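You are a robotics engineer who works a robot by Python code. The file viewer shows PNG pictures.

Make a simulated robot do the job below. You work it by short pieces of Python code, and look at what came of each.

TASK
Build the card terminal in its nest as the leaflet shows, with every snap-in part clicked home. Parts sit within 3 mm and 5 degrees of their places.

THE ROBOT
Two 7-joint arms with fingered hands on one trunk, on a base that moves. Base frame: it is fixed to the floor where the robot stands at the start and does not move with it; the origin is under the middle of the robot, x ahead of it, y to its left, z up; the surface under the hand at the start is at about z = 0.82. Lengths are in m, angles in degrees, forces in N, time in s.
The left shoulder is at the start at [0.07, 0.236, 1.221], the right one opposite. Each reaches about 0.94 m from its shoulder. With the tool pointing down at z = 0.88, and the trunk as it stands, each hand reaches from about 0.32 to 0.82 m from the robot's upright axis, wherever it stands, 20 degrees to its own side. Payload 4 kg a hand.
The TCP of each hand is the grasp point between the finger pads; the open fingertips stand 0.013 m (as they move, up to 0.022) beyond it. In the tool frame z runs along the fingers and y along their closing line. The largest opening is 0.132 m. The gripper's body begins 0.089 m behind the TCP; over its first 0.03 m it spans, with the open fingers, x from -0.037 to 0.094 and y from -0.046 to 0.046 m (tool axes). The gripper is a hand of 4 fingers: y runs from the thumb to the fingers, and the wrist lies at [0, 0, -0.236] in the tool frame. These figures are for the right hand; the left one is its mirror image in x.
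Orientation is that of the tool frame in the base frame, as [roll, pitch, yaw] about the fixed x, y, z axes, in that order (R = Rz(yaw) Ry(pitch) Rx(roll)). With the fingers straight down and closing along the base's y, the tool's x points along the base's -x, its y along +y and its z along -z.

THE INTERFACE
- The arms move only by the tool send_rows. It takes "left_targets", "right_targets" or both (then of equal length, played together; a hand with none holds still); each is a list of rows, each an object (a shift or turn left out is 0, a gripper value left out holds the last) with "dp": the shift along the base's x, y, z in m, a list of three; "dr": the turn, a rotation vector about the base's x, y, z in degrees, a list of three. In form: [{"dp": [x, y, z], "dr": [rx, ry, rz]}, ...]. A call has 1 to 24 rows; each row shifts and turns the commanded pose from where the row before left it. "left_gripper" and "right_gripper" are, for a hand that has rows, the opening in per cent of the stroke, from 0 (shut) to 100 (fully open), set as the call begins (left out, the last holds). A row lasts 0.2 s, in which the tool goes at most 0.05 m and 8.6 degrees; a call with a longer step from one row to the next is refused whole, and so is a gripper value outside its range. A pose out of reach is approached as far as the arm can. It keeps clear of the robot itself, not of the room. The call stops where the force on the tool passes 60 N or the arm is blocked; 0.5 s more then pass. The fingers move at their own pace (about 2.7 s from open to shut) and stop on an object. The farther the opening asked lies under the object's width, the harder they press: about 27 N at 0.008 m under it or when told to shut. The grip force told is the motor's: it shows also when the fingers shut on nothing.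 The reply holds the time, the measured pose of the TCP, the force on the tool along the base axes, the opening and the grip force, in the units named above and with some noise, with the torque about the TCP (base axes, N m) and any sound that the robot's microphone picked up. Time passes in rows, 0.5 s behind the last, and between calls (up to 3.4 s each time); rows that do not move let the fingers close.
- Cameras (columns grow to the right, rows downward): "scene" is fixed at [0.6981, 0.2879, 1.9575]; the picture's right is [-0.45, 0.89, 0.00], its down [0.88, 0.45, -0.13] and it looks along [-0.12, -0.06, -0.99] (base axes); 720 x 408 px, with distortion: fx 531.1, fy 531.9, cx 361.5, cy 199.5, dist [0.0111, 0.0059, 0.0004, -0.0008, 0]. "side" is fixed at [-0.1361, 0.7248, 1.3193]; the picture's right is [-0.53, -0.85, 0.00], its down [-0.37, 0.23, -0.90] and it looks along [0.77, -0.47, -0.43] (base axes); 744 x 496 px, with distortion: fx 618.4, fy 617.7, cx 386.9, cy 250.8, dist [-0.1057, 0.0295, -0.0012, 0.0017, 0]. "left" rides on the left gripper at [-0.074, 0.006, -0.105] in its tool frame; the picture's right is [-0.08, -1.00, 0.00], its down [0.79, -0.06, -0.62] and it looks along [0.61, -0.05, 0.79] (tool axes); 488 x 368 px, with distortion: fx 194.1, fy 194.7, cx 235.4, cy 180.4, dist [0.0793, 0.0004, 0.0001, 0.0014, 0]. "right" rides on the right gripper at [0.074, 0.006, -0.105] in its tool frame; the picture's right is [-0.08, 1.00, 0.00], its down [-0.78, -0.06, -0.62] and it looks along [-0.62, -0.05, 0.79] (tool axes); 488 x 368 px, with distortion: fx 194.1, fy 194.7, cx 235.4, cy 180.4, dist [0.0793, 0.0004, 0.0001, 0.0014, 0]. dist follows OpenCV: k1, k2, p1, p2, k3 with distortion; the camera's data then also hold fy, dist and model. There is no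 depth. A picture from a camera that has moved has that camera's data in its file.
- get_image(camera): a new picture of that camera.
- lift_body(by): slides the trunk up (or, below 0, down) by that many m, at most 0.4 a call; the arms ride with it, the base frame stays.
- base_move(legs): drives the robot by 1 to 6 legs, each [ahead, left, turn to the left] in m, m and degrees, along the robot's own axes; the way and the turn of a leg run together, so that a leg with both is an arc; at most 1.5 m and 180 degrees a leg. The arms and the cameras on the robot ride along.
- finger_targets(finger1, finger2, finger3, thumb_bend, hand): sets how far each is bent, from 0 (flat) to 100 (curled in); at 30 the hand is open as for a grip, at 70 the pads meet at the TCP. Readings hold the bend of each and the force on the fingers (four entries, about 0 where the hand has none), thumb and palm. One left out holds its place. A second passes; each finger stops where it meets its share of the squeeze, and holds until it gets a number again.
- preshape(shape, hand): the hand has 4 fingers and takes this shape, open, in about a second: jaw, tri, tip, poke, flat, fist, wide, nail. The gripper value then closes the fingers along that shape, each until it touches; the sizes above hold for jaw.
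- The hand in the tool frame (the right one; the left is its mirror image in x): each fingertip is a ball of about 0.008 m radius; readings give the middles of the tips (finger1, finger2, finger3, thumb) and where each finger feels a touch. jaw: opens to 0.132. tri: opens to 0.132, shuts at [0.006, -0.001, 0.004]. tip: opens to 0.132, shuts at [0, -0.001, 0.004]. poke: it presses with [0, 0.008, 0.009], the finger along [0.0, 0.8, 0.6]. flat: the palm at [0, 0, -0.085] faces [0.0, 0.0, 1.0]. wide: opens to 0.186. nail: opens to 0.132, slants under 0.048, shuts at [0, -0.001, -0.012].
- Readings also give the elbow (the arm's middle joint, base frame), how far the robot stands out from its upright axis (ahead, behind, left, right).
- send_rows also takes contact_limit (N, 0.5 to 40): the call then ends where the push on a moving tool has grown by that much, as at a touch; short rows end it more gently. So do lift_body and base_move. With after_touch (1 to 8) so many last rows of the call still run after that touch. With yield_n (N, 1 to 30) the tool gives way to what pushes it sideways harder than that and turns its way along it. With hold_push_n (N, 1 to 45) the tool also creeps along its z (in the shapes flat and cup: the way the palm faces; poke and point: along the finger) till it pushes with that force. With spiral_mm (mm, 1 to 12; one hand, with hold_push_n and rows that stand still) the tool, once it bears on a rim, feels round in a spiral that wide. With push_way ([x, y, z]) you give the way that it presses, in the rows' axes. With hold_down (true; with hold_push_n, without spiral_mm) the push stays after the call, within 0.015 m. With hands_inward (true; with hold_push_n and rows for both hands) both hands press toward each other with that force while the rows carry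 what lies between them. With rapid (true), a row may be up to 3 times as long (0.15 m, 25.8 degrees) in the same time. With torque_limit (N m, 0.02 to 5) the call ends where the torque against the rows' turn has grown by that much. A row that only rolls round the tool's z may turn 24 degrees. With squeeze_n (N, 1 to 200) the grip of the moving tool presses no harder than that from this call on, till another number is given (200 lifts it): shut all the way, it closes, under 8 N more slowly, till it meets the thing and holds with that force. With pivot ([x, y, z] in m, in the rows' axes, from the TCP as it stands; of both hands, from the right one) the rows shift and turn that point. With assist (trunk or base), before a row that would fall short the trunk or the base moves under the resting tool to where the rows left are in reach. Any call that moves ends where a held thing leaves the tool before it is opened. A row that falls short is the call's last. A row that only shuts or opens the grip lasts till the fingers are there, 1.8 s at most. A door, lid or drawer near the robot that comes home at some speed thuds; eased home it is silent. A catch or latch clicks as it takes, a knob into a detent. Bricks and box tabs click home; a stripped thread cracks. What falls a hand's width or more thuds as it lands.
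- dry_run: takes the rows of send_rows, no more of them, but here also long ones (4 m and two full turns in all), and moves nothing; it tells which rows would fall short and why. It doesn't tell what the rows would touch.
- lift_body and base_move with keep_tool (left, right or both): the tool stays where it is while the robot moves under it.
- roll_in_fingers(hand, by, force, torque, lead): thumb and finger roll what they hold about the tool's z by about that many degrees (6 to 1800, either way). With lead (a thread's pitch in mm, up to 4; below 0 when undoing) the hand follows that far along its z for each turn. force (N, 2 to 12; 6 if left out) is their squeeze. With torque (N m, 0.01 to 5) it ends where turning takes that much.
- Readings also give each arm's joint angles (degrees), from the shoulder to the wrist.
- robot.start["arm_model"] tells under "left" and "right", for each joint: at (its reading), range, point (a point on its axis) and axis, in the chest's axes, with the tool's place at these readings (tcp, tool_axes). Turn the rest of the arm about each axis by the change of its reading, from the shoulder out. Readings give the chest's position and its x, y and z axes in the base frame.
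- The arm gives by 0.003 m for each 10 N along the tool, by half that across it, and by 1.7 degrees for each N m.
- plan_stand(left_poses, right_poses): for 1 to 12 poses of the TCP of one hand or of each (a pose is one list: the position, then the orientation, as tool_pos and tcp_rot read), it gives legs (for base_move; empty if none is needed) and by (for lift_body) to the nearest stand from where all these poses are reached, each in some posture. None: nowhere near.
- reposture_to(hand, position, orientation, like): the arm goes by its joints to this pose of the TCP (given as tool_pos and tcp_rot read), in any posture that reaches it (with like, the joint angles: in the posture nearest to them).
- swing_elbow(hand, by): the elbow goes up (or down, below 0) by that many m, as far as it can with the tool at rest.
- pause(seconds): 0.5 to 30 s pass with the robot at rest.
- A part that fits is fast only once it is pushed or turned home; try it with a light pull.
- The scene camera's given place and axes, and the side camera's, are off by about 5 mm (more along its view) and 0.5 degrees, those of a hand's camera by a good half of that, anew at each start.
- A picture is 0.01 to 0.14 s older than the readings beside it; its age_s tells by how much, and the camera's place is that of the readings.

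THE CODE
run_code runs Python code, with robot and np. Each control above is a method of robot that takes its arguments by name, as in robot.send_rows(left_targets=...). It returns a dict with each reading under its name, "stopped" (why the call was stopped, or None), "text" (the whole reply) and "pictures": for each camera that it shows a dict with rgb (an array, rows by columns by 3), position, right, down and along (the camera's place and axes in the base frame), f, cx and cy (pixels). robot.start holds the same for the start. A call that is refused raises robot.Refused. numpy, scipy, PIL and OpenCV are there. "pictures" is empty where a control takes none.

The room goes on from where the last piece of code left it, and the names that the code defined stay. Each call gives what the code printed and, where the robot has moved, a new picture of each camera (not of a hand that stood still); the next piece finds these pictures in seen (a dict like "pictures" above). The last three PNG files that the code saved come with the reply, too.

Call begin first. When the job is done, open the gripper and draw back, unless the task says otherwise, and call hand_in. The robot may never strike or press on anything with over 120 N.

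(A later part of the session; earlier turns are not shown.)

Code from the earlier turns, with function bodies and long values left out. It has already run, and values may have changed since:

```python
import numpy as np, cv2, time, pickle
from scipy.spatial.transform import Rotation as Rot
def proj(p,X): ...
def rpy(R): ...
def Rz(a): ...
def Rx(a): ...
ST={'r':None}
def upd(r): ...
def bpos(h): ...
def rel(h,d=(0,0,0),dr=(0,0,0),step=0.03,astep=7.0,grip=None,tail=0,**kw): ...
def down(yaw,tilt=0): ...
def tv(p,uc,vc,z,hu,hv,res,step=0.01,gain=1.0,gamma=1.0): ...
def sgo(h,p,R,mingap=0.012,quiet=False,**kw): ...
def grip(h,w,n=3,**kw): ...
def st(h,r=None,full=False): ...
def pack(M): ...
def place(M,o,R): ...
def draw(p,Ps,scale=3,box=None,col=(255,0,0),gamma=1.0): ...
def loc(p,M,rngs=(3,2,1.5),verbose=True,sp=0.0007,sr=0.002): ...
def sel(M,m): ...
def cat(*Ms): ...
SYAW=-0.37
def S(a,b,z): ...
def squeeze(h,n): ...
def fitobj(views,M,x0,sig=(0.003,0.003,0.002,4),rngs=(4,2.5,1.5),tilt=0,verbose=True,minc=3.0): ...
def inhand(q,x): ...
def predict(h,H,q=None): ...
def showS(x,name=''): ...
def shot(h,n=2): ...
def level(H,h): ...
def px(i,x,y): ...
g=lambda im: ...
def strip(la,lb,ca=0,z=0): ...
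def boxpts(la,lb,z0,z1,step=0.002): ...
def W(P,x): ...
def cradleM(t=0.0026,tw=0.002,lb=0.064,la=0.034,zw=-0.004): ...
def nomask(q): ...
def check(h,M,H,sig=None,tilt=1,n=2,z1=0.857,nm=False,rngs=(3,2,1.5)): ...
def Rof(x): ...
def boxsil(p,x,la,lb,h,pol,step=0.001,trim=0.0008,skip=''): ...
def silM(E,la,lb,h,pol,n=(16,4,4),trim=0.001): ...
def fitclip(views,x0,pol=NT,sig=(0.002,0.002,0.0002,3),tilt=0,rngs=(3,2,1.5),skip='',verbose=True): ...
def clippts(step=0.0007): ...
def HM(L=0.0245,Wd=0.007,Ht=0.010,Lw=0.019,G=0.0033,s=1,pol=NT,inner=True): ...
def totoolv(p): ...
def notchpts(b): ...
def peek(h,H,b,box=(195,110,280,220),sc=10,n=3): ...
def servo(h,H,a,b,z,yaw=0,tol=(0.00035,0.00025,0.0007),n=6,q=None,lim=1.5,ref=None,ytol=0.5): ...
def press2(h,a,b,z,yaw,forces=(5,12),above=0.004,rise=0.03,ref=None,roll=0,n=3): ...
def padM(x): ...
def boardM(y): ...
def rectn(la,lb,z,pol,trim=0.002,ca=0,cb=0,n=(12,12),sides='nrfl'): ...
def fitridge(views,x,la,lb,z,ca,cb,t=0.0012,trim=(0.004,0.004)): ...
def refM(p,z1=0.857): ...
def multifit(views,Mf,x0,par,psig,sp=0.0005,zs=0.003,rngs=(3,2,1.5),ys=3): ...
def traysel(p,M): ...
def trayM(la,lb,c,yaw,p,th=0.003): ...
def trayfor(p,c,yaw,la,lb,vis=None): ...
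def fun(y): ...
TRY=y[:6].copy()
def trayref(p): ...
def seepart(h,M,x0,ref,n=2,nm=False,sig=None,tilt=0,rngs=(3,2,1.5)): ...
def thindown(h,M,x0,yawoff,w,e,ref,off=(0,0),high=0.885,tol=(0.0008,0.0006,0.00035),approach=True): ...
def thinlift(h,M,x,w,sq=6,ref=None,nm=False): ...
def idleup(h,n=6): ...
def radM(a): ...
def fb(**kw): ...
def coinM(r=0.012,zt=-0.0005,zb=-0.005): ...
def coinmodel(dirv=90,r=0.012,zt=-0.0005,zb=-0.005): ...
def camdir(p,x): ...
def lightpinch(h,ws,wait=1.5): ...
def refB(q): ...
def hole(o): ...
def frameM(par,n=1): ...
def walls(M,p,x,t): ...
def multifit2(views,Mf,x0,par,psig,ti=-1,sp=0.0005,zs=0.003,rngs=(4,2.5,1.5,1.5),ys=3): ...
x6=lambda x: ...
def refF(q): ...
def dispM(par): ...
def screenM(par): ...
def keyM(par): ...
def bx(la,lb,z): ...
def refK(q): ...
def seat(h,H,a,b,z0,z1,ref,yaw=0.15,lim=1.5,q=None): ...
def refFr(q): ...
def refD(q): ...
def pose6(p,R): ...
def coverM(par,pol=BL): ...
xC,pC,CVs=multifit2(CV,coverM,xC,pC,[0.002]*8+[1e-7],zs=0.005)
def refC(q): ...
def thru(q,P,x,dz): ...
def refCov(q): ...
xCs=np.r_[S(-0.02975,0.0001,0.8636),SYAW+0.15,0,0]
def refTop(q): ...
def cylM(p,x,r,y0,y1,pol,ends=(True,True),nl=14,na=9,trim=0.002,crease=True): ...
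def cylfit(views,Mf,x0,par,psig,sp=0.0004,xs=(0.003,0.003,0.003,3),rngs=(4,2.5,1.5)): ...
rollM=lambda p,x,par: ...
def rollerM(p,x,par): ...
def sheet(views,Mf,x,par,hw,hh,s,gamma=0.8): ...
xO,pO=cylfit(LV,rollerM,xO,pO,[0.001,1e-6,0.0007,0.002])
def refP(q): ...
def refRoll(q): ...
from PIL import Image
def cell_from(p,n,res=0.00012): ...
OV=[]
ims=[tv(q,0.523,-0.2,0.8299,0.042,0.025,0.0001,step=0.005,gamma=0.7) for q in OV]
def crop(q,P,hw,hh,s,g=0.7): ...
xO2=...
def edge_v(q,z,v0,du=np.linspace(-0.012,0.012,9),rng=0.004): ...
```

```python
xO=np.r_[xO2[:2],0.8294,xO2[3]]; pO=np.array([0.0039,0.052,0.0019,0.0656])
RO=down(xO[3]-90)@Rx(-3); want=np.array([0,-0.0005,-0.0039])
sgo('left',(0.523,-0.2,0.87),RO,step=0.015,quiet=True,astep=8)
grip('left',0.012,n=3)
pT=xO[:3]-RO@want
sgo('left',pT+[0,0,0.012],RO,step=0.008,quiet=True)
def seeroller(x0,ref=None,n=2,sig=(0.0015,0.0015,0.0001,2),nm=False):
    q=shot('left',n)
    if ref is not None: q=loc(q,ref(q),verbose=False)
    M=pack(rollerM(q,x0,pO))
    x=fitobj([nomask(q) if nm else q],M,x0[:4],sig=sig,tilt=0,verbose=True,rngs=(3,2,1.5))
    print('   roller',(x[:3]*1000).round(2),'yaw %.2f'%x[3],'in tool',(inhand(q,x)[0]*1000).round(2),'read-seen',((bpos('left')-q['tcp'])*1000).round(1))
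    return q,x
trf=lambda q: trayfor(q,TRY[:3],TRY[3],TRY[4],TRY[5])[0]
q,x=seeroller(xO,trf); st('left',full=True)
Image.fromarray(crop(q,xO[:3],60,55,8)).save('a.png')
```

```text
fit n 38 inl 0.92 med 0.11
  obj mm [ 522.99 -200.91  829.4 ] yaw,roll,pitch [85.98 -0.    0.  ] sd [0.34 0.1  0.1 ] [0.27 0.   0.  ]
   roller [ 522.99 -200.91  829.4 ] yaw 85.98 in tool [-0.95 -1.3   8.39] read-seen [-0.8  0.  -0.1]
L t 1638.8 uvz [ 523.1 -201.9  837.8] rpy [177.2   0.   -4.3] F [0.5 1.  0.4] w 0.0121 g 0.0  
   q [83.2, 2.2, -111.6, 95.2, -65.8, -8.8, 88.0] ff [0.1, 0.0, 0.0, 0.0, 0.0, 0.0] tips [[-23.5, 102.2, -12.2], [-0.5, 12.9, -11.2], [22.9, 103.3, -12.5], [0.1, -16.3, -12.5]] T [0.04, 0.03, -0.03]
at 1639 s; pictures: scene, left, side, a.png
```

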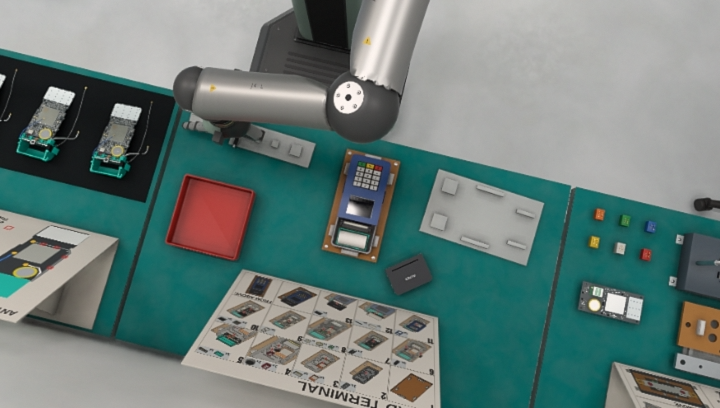

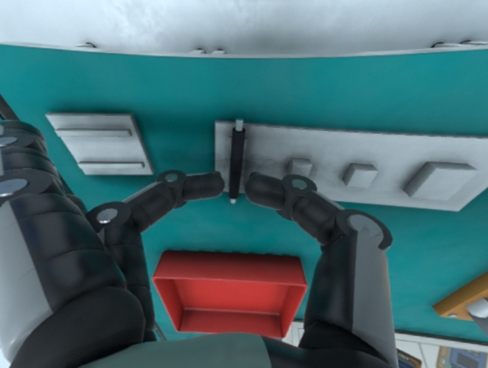

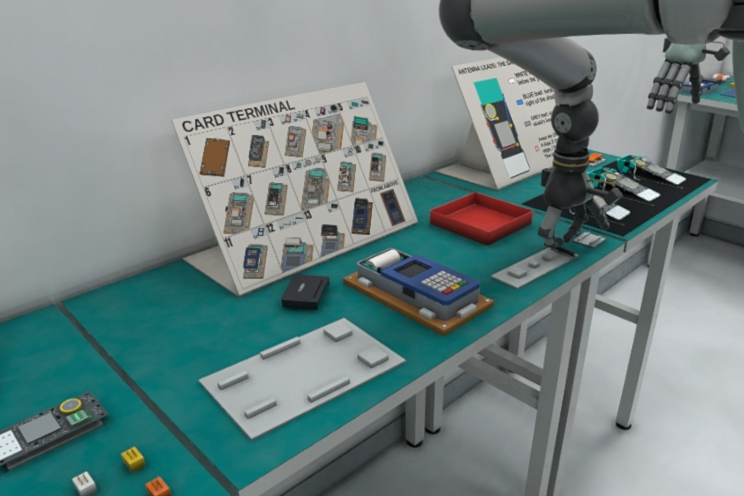

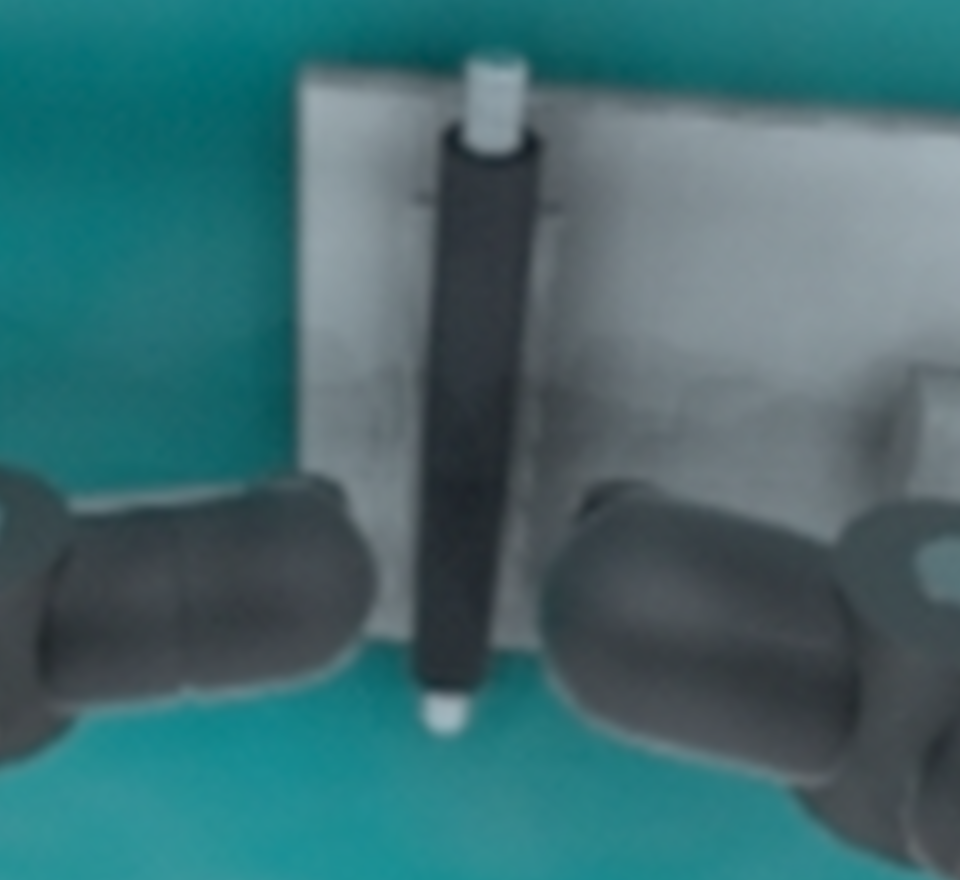

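```python
for i in range(5):
    d=x[:3]-q['R']@want-q['tcp']; dt=d@q['R']; print('   err tool',(dt*1000).round(2))
    if (np.abs(dt)<[0.0007,0.0005,0.0003]).all(): break
    if i==0: d=d+[0,0,0.0015]
    r=rel('left',d,step=0.002,tail=1,contact_limit=1.8)
    if r['stopped']: st('left'); print(r.get('left_touch'))
    q,x=seeroller(np.r_[x[:2],xO[2],x[3]],trf)
    if r['stopped']: break
st('left',full=True)
Image.fromarray(crop(q,xO[:3],60,55,8)).save('a.png')
```

```text
err tool [-0.95 -0.8  12.29]
  fit n 38 inl 0.92 med 0.09
  obj mm [ 523.04 -200.01  829.4 ] yaw,roll,pitch [86.04  0.   -0.  ] sd [0.26 0.09 0.1 ] [0.26 0.   0.  ]
   roller [ 523.04 -200.01  829.4 ] yaw 86.04 in tool [ 1.17  0.36 -2.24] read-seen [ 0.4 -0.4  0.8]
   err tool [1.17 0.86 1.66]
L t 1641.8 uvz [ 521.7 -201.   826.7] rpy [177.2   0.   -4.2] F [ 0.5 -0.1  0.3] w 0.0121 g 0.2 STOP: stopped in row 3 (left hand): the force on the tool changed by as much as was asked; the comman 
None
  fit n 40 inl 0.95 med 0.13
  obj mm [ 523.13 -199.    829.4 ] yaw,roll,pitch [85.9  0.  -0. ] sd [0.25 0.1  0.1 ] [0.26 0.   0.  ]
   roller [ 523.13 -199.    829.4 ] yaw 85.90 in tool [ 0.18 -1.24 -2.96] read-seen [-1.2 -0.6  0.2]
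L t 1641.8 uvz [ 521.7 -201.   826.7] rpy [177.2   0.   -4.2] F [ 0.5 -0.1  0.3] w 0.0121 g 0.2 STOP: stopped in row 3 (left hand): the force on the tool changed by as much as was asked; the comman 
   q [82.0, 1.9, -112.4, 93.9, -65.0, -9.6, 87.2] ff [0.1, 0.1, 0.0, 0.0, 0.2, 0.1] tips [[-23.5, 102.2, -12.2], [-0.5, 12.9, -11.2], [22.9, 103.3, -12.5], [0.1, -16.3, -12.5]] T [0.0, 0.04, -0.01]
at 1642 s; pictures: scene, left, side, a.png
```

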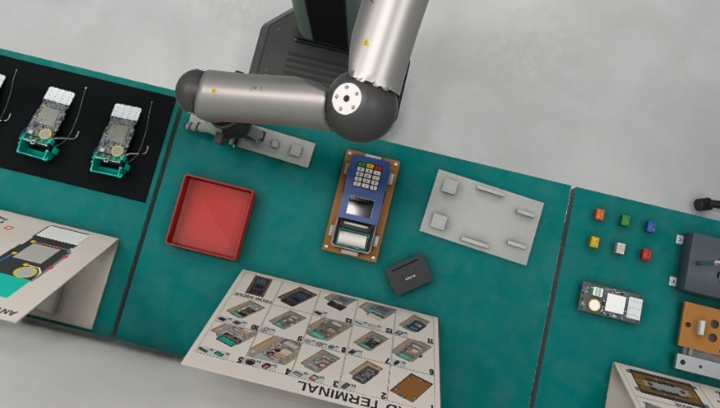

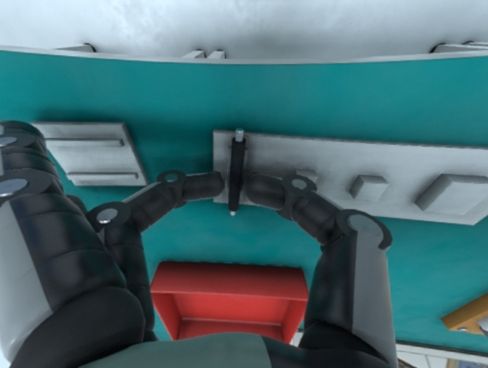

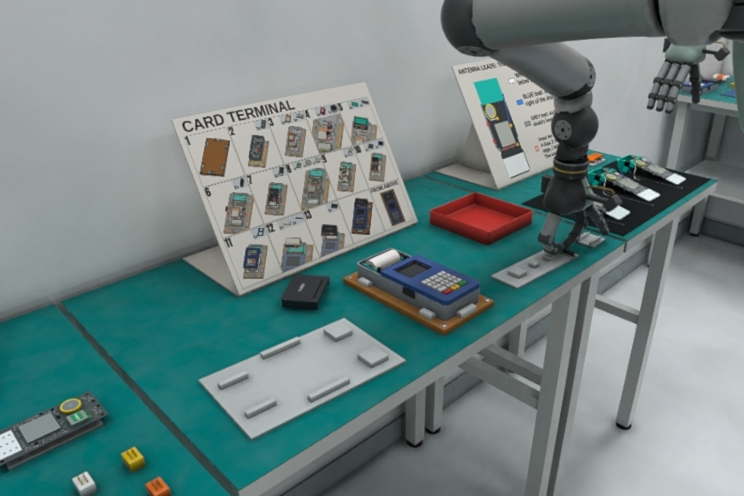

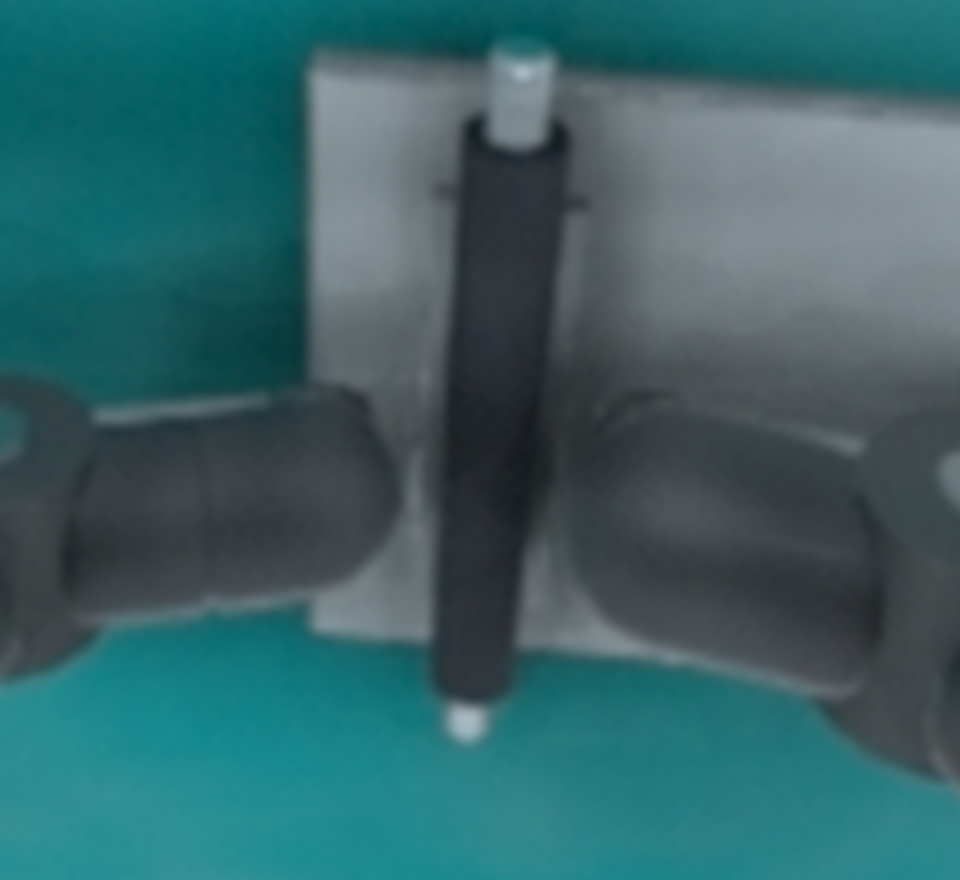

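```python
for i in range(4):
    d=x[:3]-q['R']@want-q['tcp']; dt=d@q['R']; print('   err tool',(dt*1000).round(2))
    if (np.abs(dt)<[0.0009,0.0005,0.0003]).all(): break
    r=rel('left',d,step=0.002,tail=1,contact_limit=2.5)
    if r['stopped']: st('left'); print(r.get('left_touch'))
    q,x=seeroller(np.r_[x[:2],xO[2],x[3]],trf)
    if r['stopped']: break
st('left',full=True)
```

```text
err tool [ 0.18 -0.74  0.94]
  fit n 39 inl 0.95 med 0.11
  obj mm [ 523.18 -199.79  829.4 ] yaw,roll,pitch [86.01  0.    0.  ] sd [0.27 0.1  0.1 ] [0.26 0.   0.  ]
   roller [ 523.18 -199.79  829.4 ] yaw 86.01 in tool [ 0.09 -0.61 -3.24] read-seen [ 0.6  0.  -1. ]
   err tool [ 0.09 -0.11  0.66]
L t 1643.4 uvz [ 523.4 -200.8  825.4] rpy [177.3  -0.   -4.2] F [ 0.9 -0.   0.4] w 0.0116 g 0.0 STOP: stopped in row 2 (left hand): the force on the tool changed by as much as was asked; the comman 
[None, None, None, [-0.0004, -0.0385, -0.0082]]
  fit n 39 inl 0.95 med 0.12
  obj mm [ 523.26 -199.72  829.4 ] yaw,roll,pitch [85.99 -0.   -0.  ] sd [0.29 0.1  0.1 ] [0.25 0.   0.  ]
   roller [ 523.26 -199.72  829.4 ] yaw 85.99 in tool [ 0.2  -0.96 -3.07] read-seen [ 0.5  0.  -1. ]
L t 1643.4 uvz [ 523.4 -200.8  825.4] rpy [177.3  -0.   -4.2] F [ 0.9 -0.   0.4] w 0.0116 g 0.0 STOP: stopped in row 2 (left hand): the force on the tool changed by as much as was asked; the comman 
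   q [82.0, 1.9, -112.4, 93.9, -65.1, -9.6, 87.2] ff [0.0, 0.0, 0.0, 0.0, 1.0, 0.1] tips [[-23.5, 102.2, -12.2], [-0.5, 12.9, -11.2], [22.9, 103.3, -12.5], [-0.3, -16.9, -12.1]] T [0.05, -0.03, 0.0]
at 1643 s; pictures: scene, side
```

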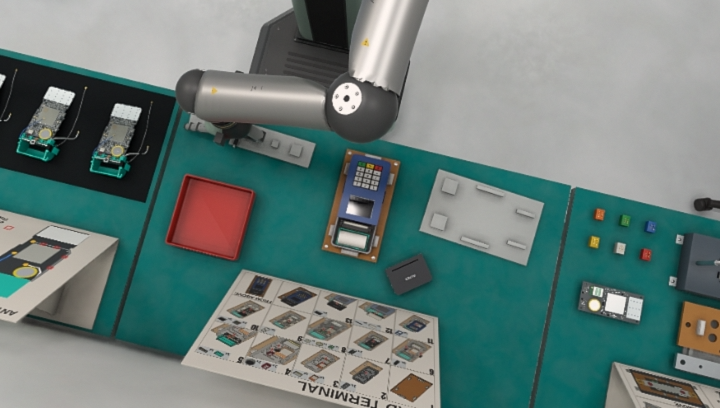

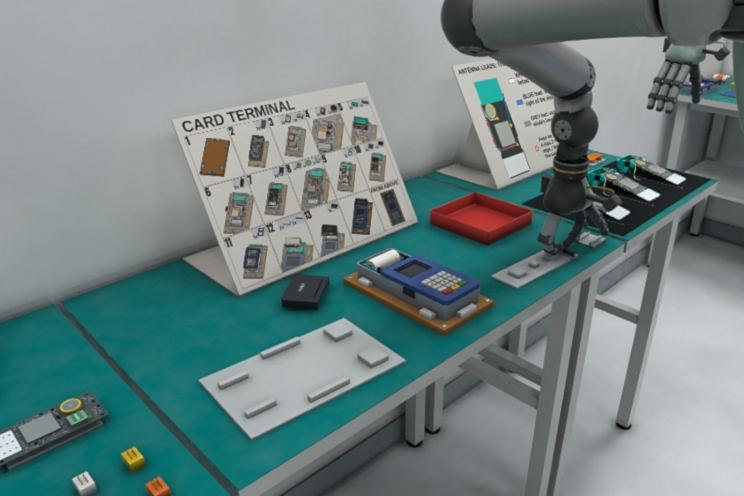

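```python
RO=down(xO[3]-90)@Rx(-1.0)
dr=Rot.from_matrix(RO@q['R'].T).as_rotvec(degrees=True); print(dr)
r=rel('left',[0,0,0.0003],dr,step=0.002,tail=1); st('left',full=True); print(r.get('left_touch'))
grip('left',0.007,n=3); st('left',full=True)
q,x=seeroller(np.r_[x[:2],xO[2],x[3]],trf)
for i in range(4):
    d=x[:3]-q['R']@want-q['tcp']; dt=d@q['R']; print('   err tool',(dt*1000).round(2))
    if (np.abs(dt)<[0.0009,0.0005,0.0003]).all(): break
    r=rel('left',d,step=0.002,tail=1,contact_limit=2.5)
    if r['stopped']: st('left'); print(r.get('left_touch'))
    q,x=seeroller(np.r_[x[:2],xO[2],x[3]],trf)
    if r['stopped']: break
st('left',full=True); print(ST['r'].get('left_touch'))
Image.fromarray(crop(q,xO[:3],60,55,8)).save('a.png')
```

```text
[ 1.7185 -0.0737  0.3208]
L t 1643.9 uvz [ 522.7 -200.6  826.5] rpy [179.1   0.   -3.7] F [0.1 0.5 0.2] w 0.0117 g 0.1  
   q [82.1, 0.5, -112.5, 92.6, -66.7, -9.0, 88.2] ff [0.1, 0.1, 0.0, 0.0, 0.1, 0.1] tips [[-23.5, 102.2, -12.2], [-0.5, 12.9, -11.2], [22.9, 103.3, -12.5], [-0.3, -16.9, -12.1]] T [0.0, 0.0, 0.01]
None
L t 1645.1 uvz [ 522.5 -200.5  826.6] rpy [178.9   0.   -3.8] F [0.5 0.7 0.7] w 0.007 g 0.1  
   q [82.1, 0.5, -112.4, 92.7, -66.6, -9.1, 88.2] ff [0.0, 0.0, 0.0, 0.0, 0.0, 0.0] tips [[-23.0, 99.8, -10.0], [0.2, 10.6, -10.7], [22.7, 99.8, -10.4], [-0.4, -12.9, -13.7]] T [-0.01, 0.01, 0.01]
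  fit n 31 inl 0.94 med 0.10
  obj mm [ 523.24 -199.66  829.4 ] yaw,roll,pitch [86.08 -0.    0.  ] sd [0.29 0.11 0.1 ] [0.27 0.   0.  ]
   roller [ 523.24 -199.66  829.4 ] yaw 86.08 in tool [-0.33 -0.63 -2.68] read-seen [-1.  -0.1 -0.1]
   err tool [-0.33 -0.13  1.22]
  fit n 34 inl 0.94 med 0.08
  obj mm [ 523.07 -199.1   829.4 ] yaw,roll,pitch [86.02 -0.   -0.  ] sd [0.27 0.1  0.1 ] [0.26 0.   0.  ]
   roller [ 523.07 -199.1   829.4 ] yaw 86.02 in tool [-0.21 -0.84 -4.17] read-seen [-0.9  0.  -0.3]
   err tool [-0.21 -0.34 -0.27]
L t 1645.8 uvz [ 522.3 -200.   824.9] rpy [178.9   0.   -3.8] F [ 0.6 -0.9  0.1] w 0.0068 g 0.0  
   q [81.9, 0.4, -112.6, 92.5, -66.5, -9.2, 88.1] ff [0.0, 0.0, 0.0, 0.0, 0.0, 0.1] tips [[-23.0, 99.8, -10.0], [-0.5, 12.6, -11.9], [22.7, 99.8, -10.4], [-0.4, -12.9, -13.7]] T [-0.01, -0.03, -0.03]
None
at 1646 s; pictures: scene, left, side, a.png
```

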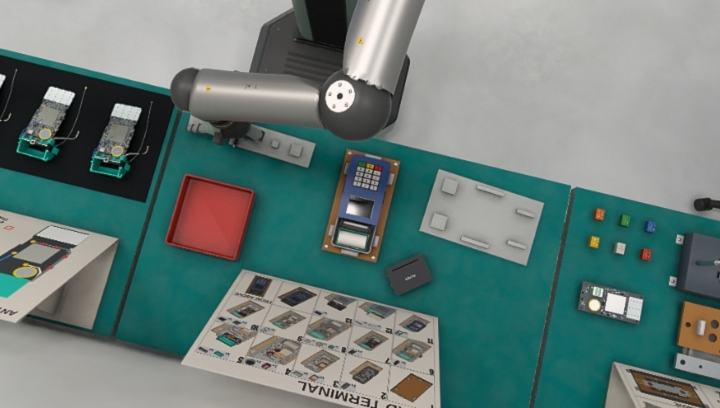

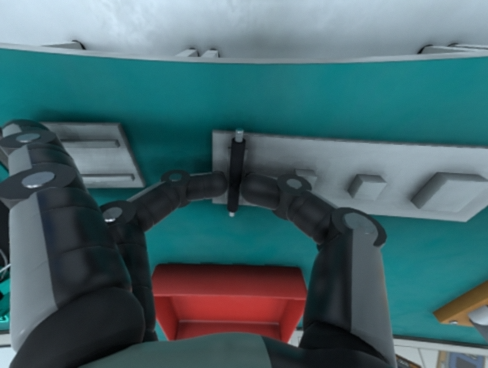

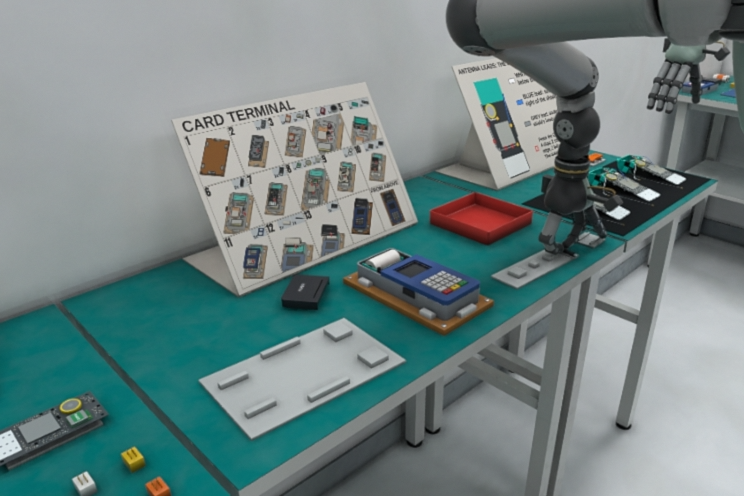

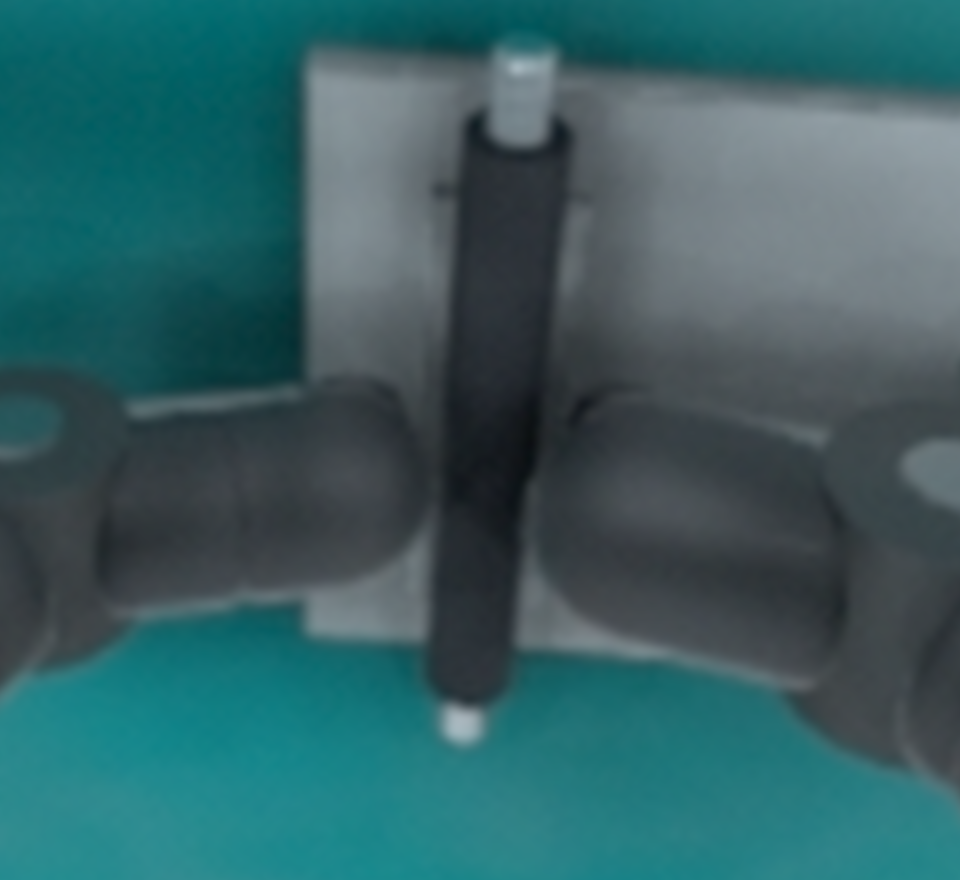

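```python
squeeze('left',5)
grip('left',0.0003,n=4); st('left',full=True); print(ST['r']['left_bend'],ST['r'].get('left_touch'))
upd(robot.pause(seconds=1.0)); st('left',full=True); print(ST['r']['left_bend'],ST['r'].get('left_touch'))
q,x=seeroller(np.r_[x[:2],xO[2],x[3]],trf)
Image.fromarray(crop(q,xO[:3],60,55,8)).save('a.png')
```

```text
L t 1647.7 uvz [ 522.7 -200.7  825.7] rpy [178.5   0.   -3.7] F [ 0.3 -1.9  2.6] w 0.0017 g 5.4  
   q [82.0, 0.7, -112.4, 92.8, -66.3, -9.2, 88.1] ff [1.5, 4.0, 1.3, 0.1, 3.9, 0.0] tips [[-23.1, 90.5, -2.6], [-0.2, 7.5, -10.5], [23.4, 88.4, -1.0], [0.6, -11.3, -12.3]] T [-0.23, -0.01, -0.02]
[14.0, 74.0, 16.0, 89.0] [[-0.0224, 0.09, 0.0043], [-0.0002, 0.0031, -0.0043], [0.0198, 0.0895, 0.0041], [0.0004, -0.0051, -0.0036]]
L t 1648.7 uvz [ 522.7 -201.2  825.9] rpy [178.4  -0.1  -3.7] F [ 0.1 -2.2  2.3] w 0.0017 g 5.1  
   q [82.0, 0.8, -112.4, 92.9, -66.1, -9.3, 88.0] ff [1.5, 4.0, 1.6, 0.0, 3.9, 0.1] tips [[-23.2, 88.9, -1.0], [-0.2, 7.5, -10.5], [22.8, 87.2, -1.1], [0.6, -11.3, -12.3]] T [-0.28, -0.04, 0.04]
[14.0, 74.0, 18.0, 89.0] [[-0.0214, 0.0897, 0.0041], [-0.0003, 0.0026, -0.004], [0.0199, 0.0877, 0.0043], [0.0009, -0.0051, -0.0036]]
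  fit n 28 inl 0.93 med 0.18
  obj mm [ 523.79 -199.72  829.4 ] yaw,roll,pitch [86.07 -0.    0.  ] sd [0.26 0.13 0.1 ] [0.3 0.  0. ]
   roller [ 523.79 -199.72  829.4 ] yaw 86.07 in tool [ 0.52 -1.32 -3.1 ] read-seen [-0.5 -0.2 -0.4]
at 1649 s; pictures: scene, left, side, a.png
```

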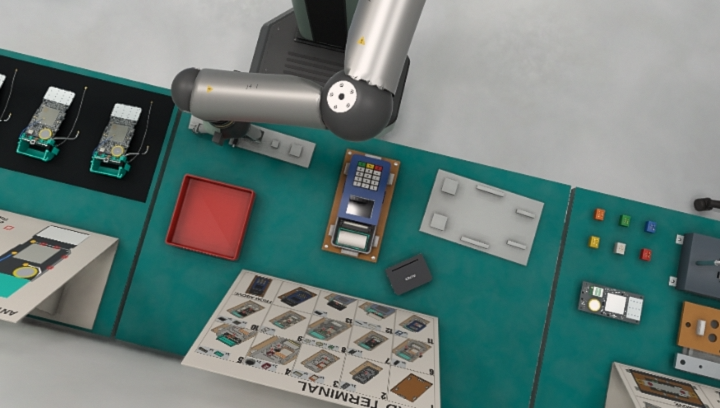

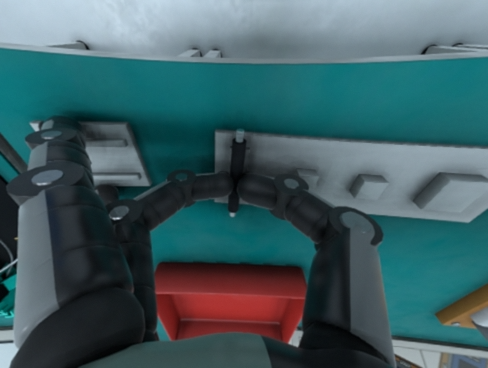

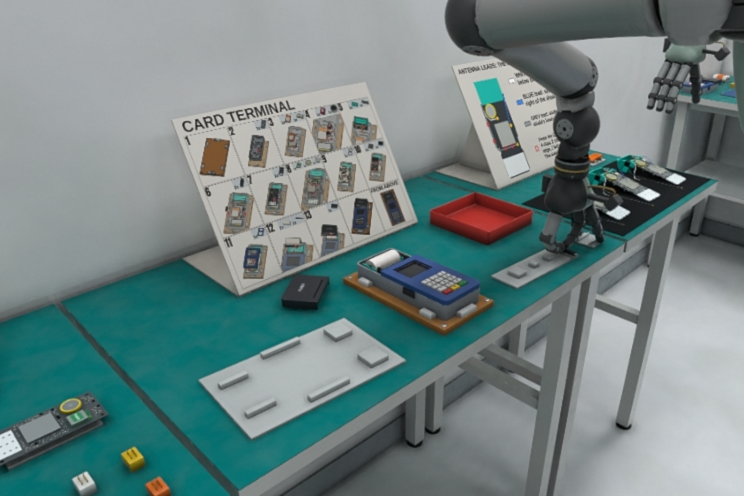

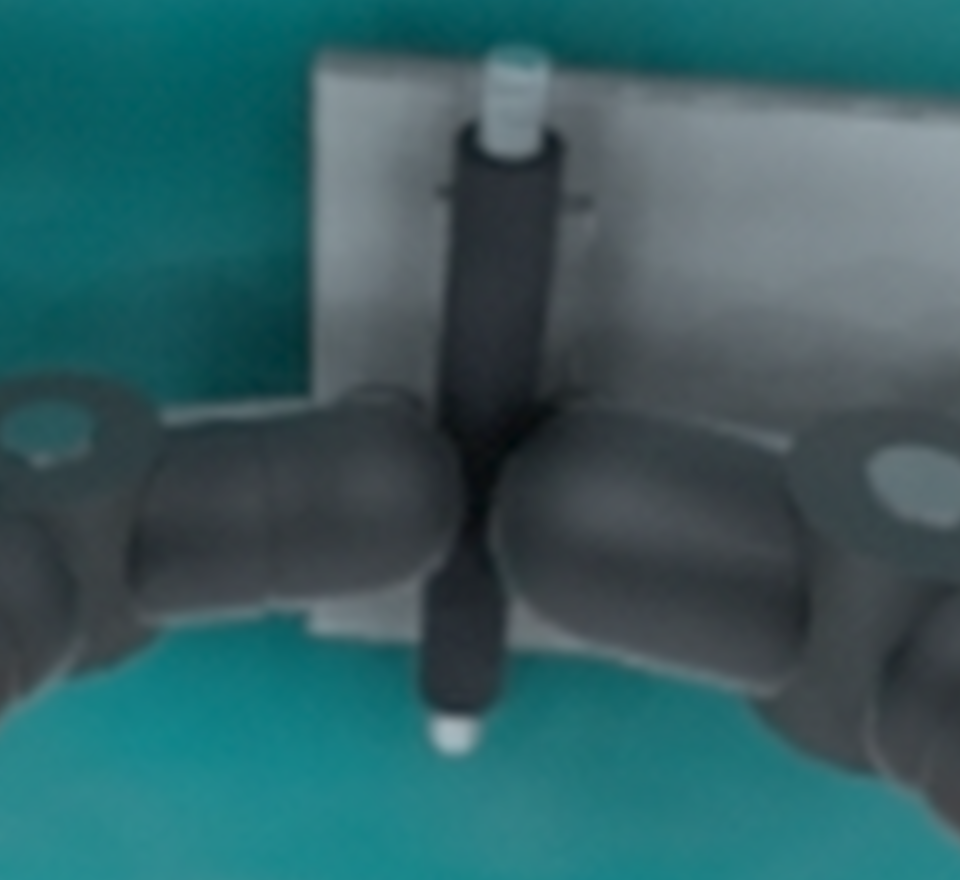

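```python
for i in range(4):
    upd(robot.finger_targets(hand='left',finger1=0,finger3=0)); b=ST['r']['left_bend']; print(b)
    if max(b[0],b[2])<1: break
st('left',full=True); print(ST['r'].get('left_touch'))
r=rel('left',[0,0,0.006],step=0.0015,tail=1); st('left',full=True); print(ST['r'].get('left_touch'))
q=shot('left',2); Image.fromarray(crop(q,q['tcp'],60,55,8)).save('a.png')
```

```text
[5.0, 74.0, 10.0, 89.0]
[4.0, 74.0, 10.0, 89.0]
[4.0, 74.0, 7.0, 89.0]
[4.0, 74.0, 7.0, 89.0]
L t 1652.3 uvz [ 521.8 -201.1  823.9] rpy [178.9   0.   -3.6] F [-0.3  0.1  0.6] w 0.0974 g 4.0  
   q [82.0, 0.4, -112.5, 92.5, -66.5, -9.2, 88.2] ff [0.0, 4.1, 0.0, 0.1, 4.1, 0.0] tips [[-23.5, 99.0, -9.4], [-0.2, 7.5, -10.5], [23.1, 95.9, -7.1], [0.0, -11.3, -11.6]] T [0.0, 0.01, 0.0]
[None, [0.0, 0.0028, -0.0041], None, [-0.0002, -0.0048, -0.0038]]
L t 1653.6 uvz [ 522.3 -199.6  831.4] rpy [178.9   0.   -3.6] F [-0.4  0.1 -0.4] w 0.0977 g 4.5  
   q [82.4, 0.6, -112.0, 93.3, -67.1, -8.9, 88.7] ff [0.0, 4.2, 0.1, 0.0, 4.1, 0.1] tips [[-23.5, 99.0, -9.4], [-0.2, 7.5, -10.5], [23.3, 96.7, -7.2], [0.0, -11.3, -11.6]] T [0.04, 0.0, -0.01]
[None, [-0.0001, 0.0032, -0.0048], None, [-0.0004, -0.0045, -0.004]]
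at 1654 s; pictures: scene, left, side, a.png
```

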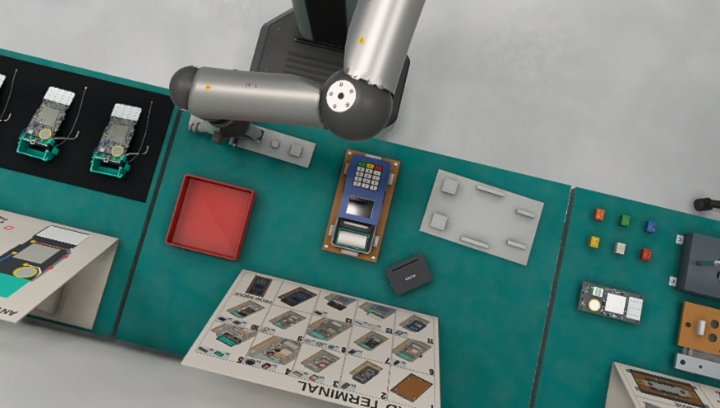

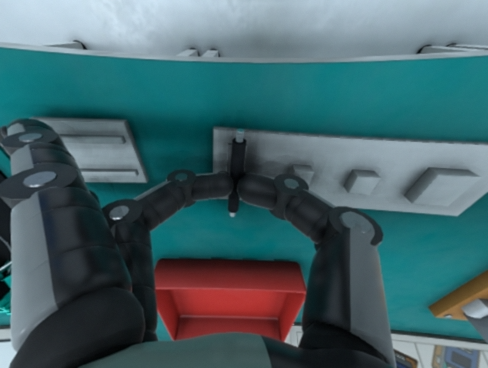

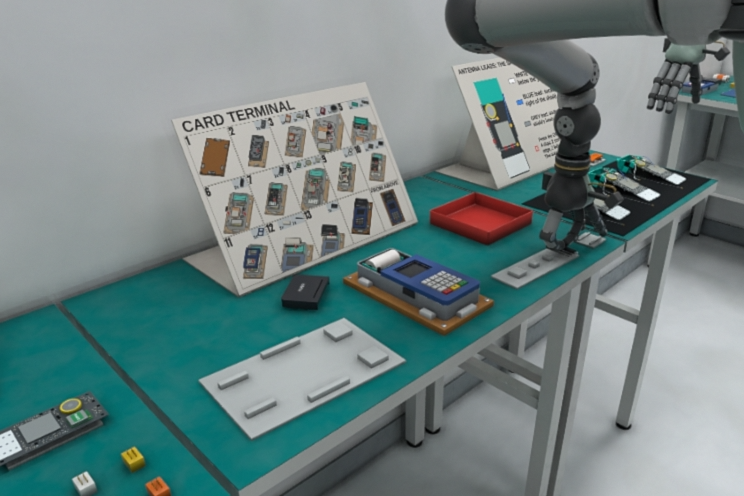

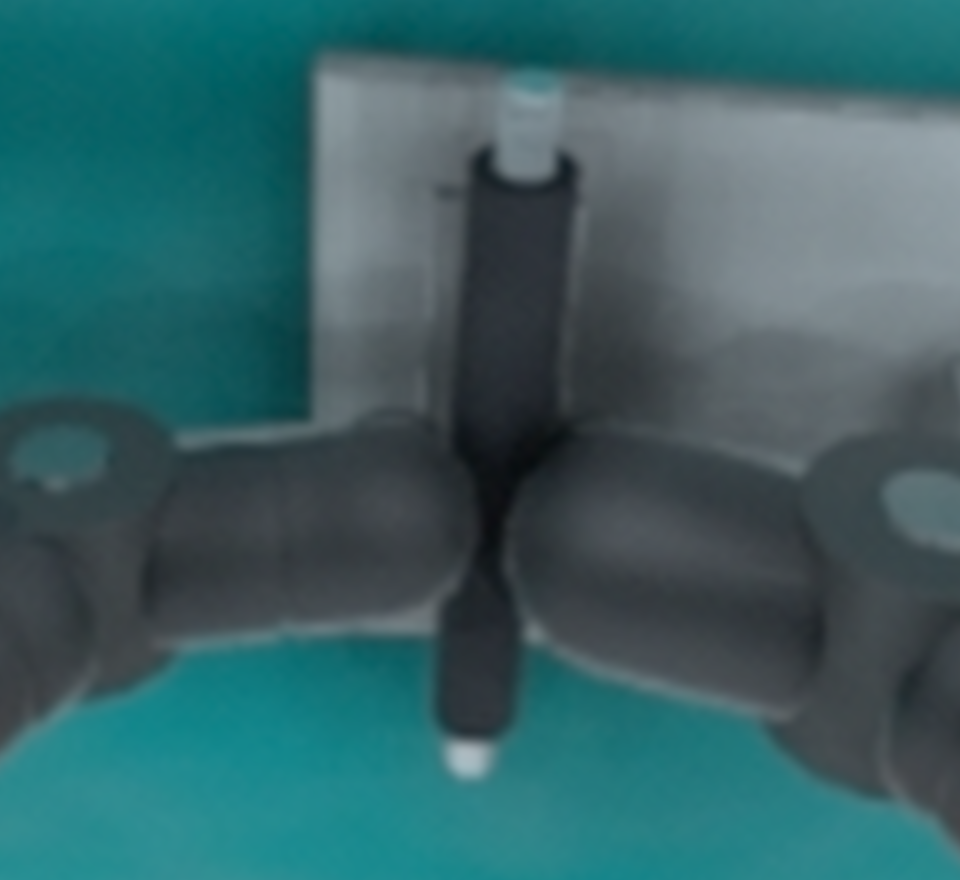

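```python
r=rel('left',[0,0,0.02],step=0.005,tail=1); r=rel('left',[0,0,0.035],step=0.01,tail=1); st('left',full=True); print(ST['r'].get('left_touch'))
upd(robot.finger_targets(hand='left',finger1=0,finger3=0)); st('left',full=True); print(ST['r']['left_bend'])
q=shot('left',4)
P0_=q['tcp']+q['R']@np.array([0.0003,-0.001,-0.0038])
x0=np.r_[P0_,rpy(q['R'])[2]+90]
M=pack(rollerM(q,x0,pO))
x=fitobj([q],M,x0,sig=(0.0015,0.0015,0.0007,2),tilt=2,verbose=True,rngs=(3,2,1.5))
print((inhand(q,x)[0]*1000).round(2), x[3:])
Image.fromarray(crop(q,q['tcp'],60,55,8)).save('a.png')
```

```text
L t 1656.2 uvz [ 522.5 -200.1  884.7] rpy [178.9   0.   -3.6] F [ 0.1  0.5 -0.2] w 0.0977 g 3.9  
   q [87.2, 2.2, -107.1, 98.7, -72.2, -5.7, 92.4] ff [0.1, 4.0, 0.0, 0.0, 4.1, 0.0] tips [[-23.5, 99.0, -9.4], [-0.2, 7.5, -10.5], [23.3, 96.7, -7.2], [0.0, -11.3, -11.6]] T [-0.01, -0.02, 0.0]
[None, [0.0003, 0.003, -0.0037], None, [0.0004, -0.0053, -0.0043]]
L t 1657.0 uvz [ 522.7 -199.3  887.1] rpy [178.9   0.   -3.6] F [ 0.4 -0.2  0.3] w 0.0977 g 4.9  
   q [87.2, 2.2, -107.1, 98.6, -72.2, -5.5, 92.3] ff [0.1, 4.0, 0.0, 0.1, 4.2, 0.0] tips [[-23.5, 99.0, -9.4], [-0.2, 7.5, -10.5], [23.1, 100.1, -10.1], [0.0, -11.3, -11.6]] T [-0.04, 0.01, 0.0]
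[4.0, 74.0, 3.0, 89.0]
  fit n 27 inl 1.00 med 0.12
  obj mm [ 523.74 -198.31  889.86] yaw,roll,pitch [86.23 -1.05  0.  ] sd [0.44 0.11 0.63] [0.26 0.86 2.  ]
[ 0.52 -1.29 -3.83] [86.2263 -1.0525  0.0024]
at 1657 s; pictures: scene, left, side, a.png
```

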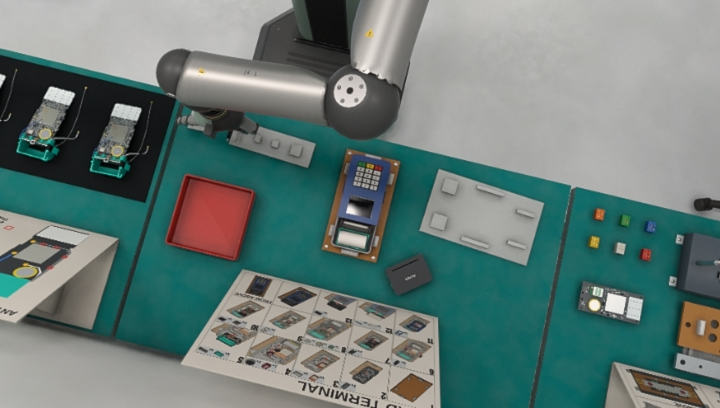

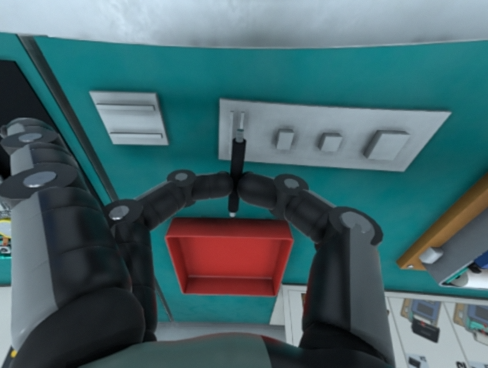

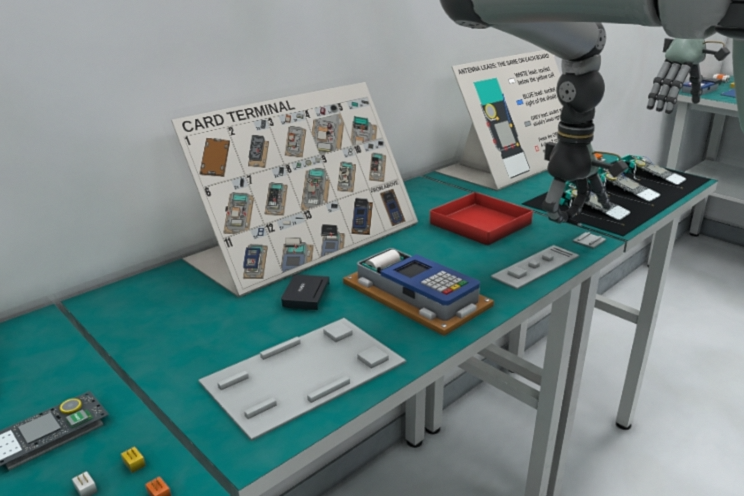

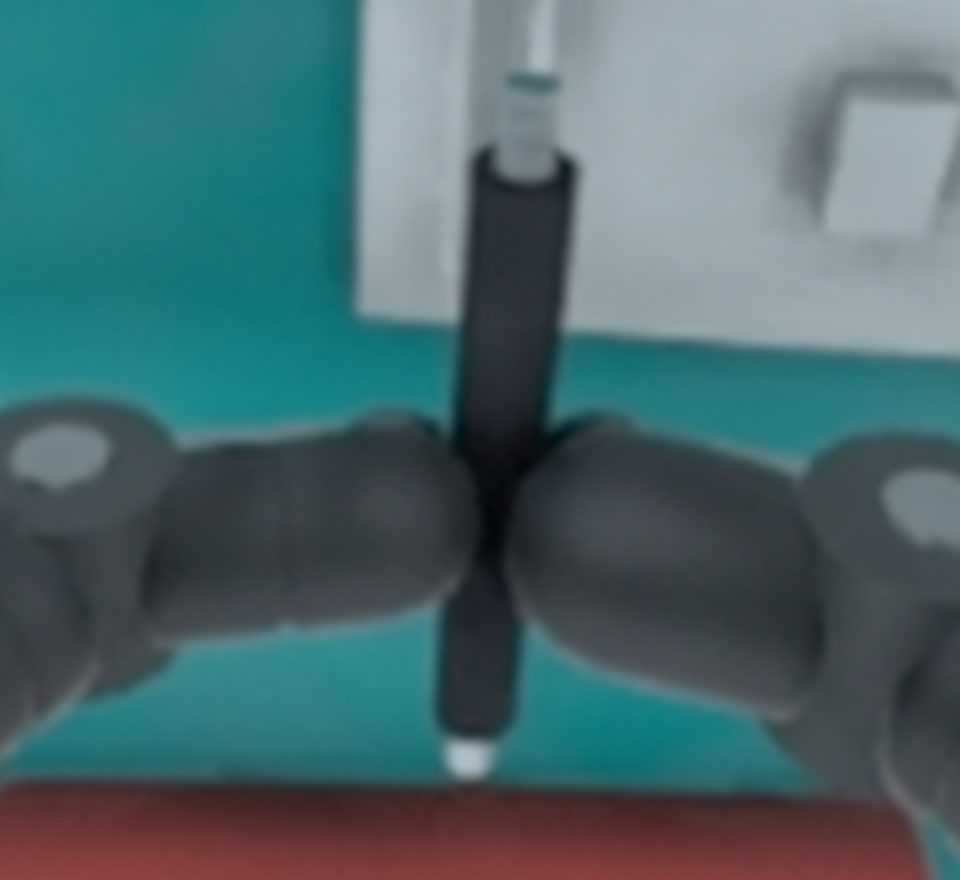

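```python
x[4]=-0.4
H=inhand(q,x); print(H[0]*1000, rpy(H[1]))
aF,bF=0.049,-0.0003
RP=down(SYAW-90-(x[3]-90-rpy(q['R'])[2]))@Rx(-6)
def ptool(z): return S(aF,bF,z)-RP@H[0]
sgo('left',(0.55,-0.13,0.905),down(-25),step=0.02,astep=5,quiet=True)
sgo('left',ptool(0.905),RP,step=0.02,astep=5)
st('left',full=True); print(ST['r'].get('left_touch'))
sgo('left',ptool(0.880),RP,step=0.008,astep=5)
xRollS=np.r_[S(0.0768,-0.0003,0.849),SYAW+0.8]
def refO(q):
    R0=refTop(q); M=cat(R0,place(coverM(pC,pol=None),xCs[:3],Rz(xCs[3])))
    x=predict('left',H,q); P=W(boxpts(0.011,0.069,-0.005,0.005,step=0.005),x); uv=proj(q,P); m=np.zeros(q['rgb'].shape[:2],np.uint8); cv2.fillConvexPoly(m,cv2.convexHull(np.round(uv).astype(np.int32)),1)
    u=np.nan_to_num(proj(q,M[0]),nan=-1); ins=m[np.clip(u[:,1].astype(int),0,367),np.clip(u[:,0].astype(int),0,487)]>0
    return sel(M,~ins)
q=shot('left',3); q=loc(q,refO(q),verbose=True); x=predict('left',H,q); showS(x,'pred')
im=draw(q,[refO(q)[0]],scale=3); 
Image.fromarray(np.array(im)).save('b.png')
Image.fromarray(crop(q,q['tcp'],70,65,7)).save('a.png')
```

```text
[ 0.52   -1.2906 -3.8328] [179.613    1.1184 -89.8559]
L t 1662.1 uvz [660.7  95.  901.5] rpy [173.8   0.1 -90.5] F [ 0.8  0.4 -0.5] w 0.0977 g 3.8  
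L t 1662.1 uvz [660.7  95.  901.5] rpy [173.8   0.1 -90.5] F [ 0.8  0.4 -0.5] w 0.0977 g 3.8  
   q [100.3, 31.8, -125.5, 87.6, -63.9, 14.9, -35.4] ff [0.1, 3.9, 0.1, 0.1, 4.1, 0.1] tips [[-23.5, 99.0, -9.4], [-0.2, 7.5, -10.5], [23.3, 101.7, -11.0], [0.0, -11.3, -11.6]] T [0.0, -0.01, 0.0]
[None, [0.0006, 0.0026, -0.0042], None, [0.0001, -0.0046, -0.0035]]
L t 1663.6 uvz [662.3  96.  877.3] rpy [174.   -0.1 -90.1] F [-0.1  0.  -0.7] w 0.0977 g 4.5  
  fit n 342 inl 0.77 med 0.15
  loc mm [-0.69  0.48  0.01] deg [-0.02  0.07  0.03] sd [0.09 0.08 0.13]
pred in shell frame mm [ 48.9    2.41 880.88] yaw 0.16 roll -0.5 pitch 4.9
at 1664 s; pictures: scene, left, side, b.png, a.png
```

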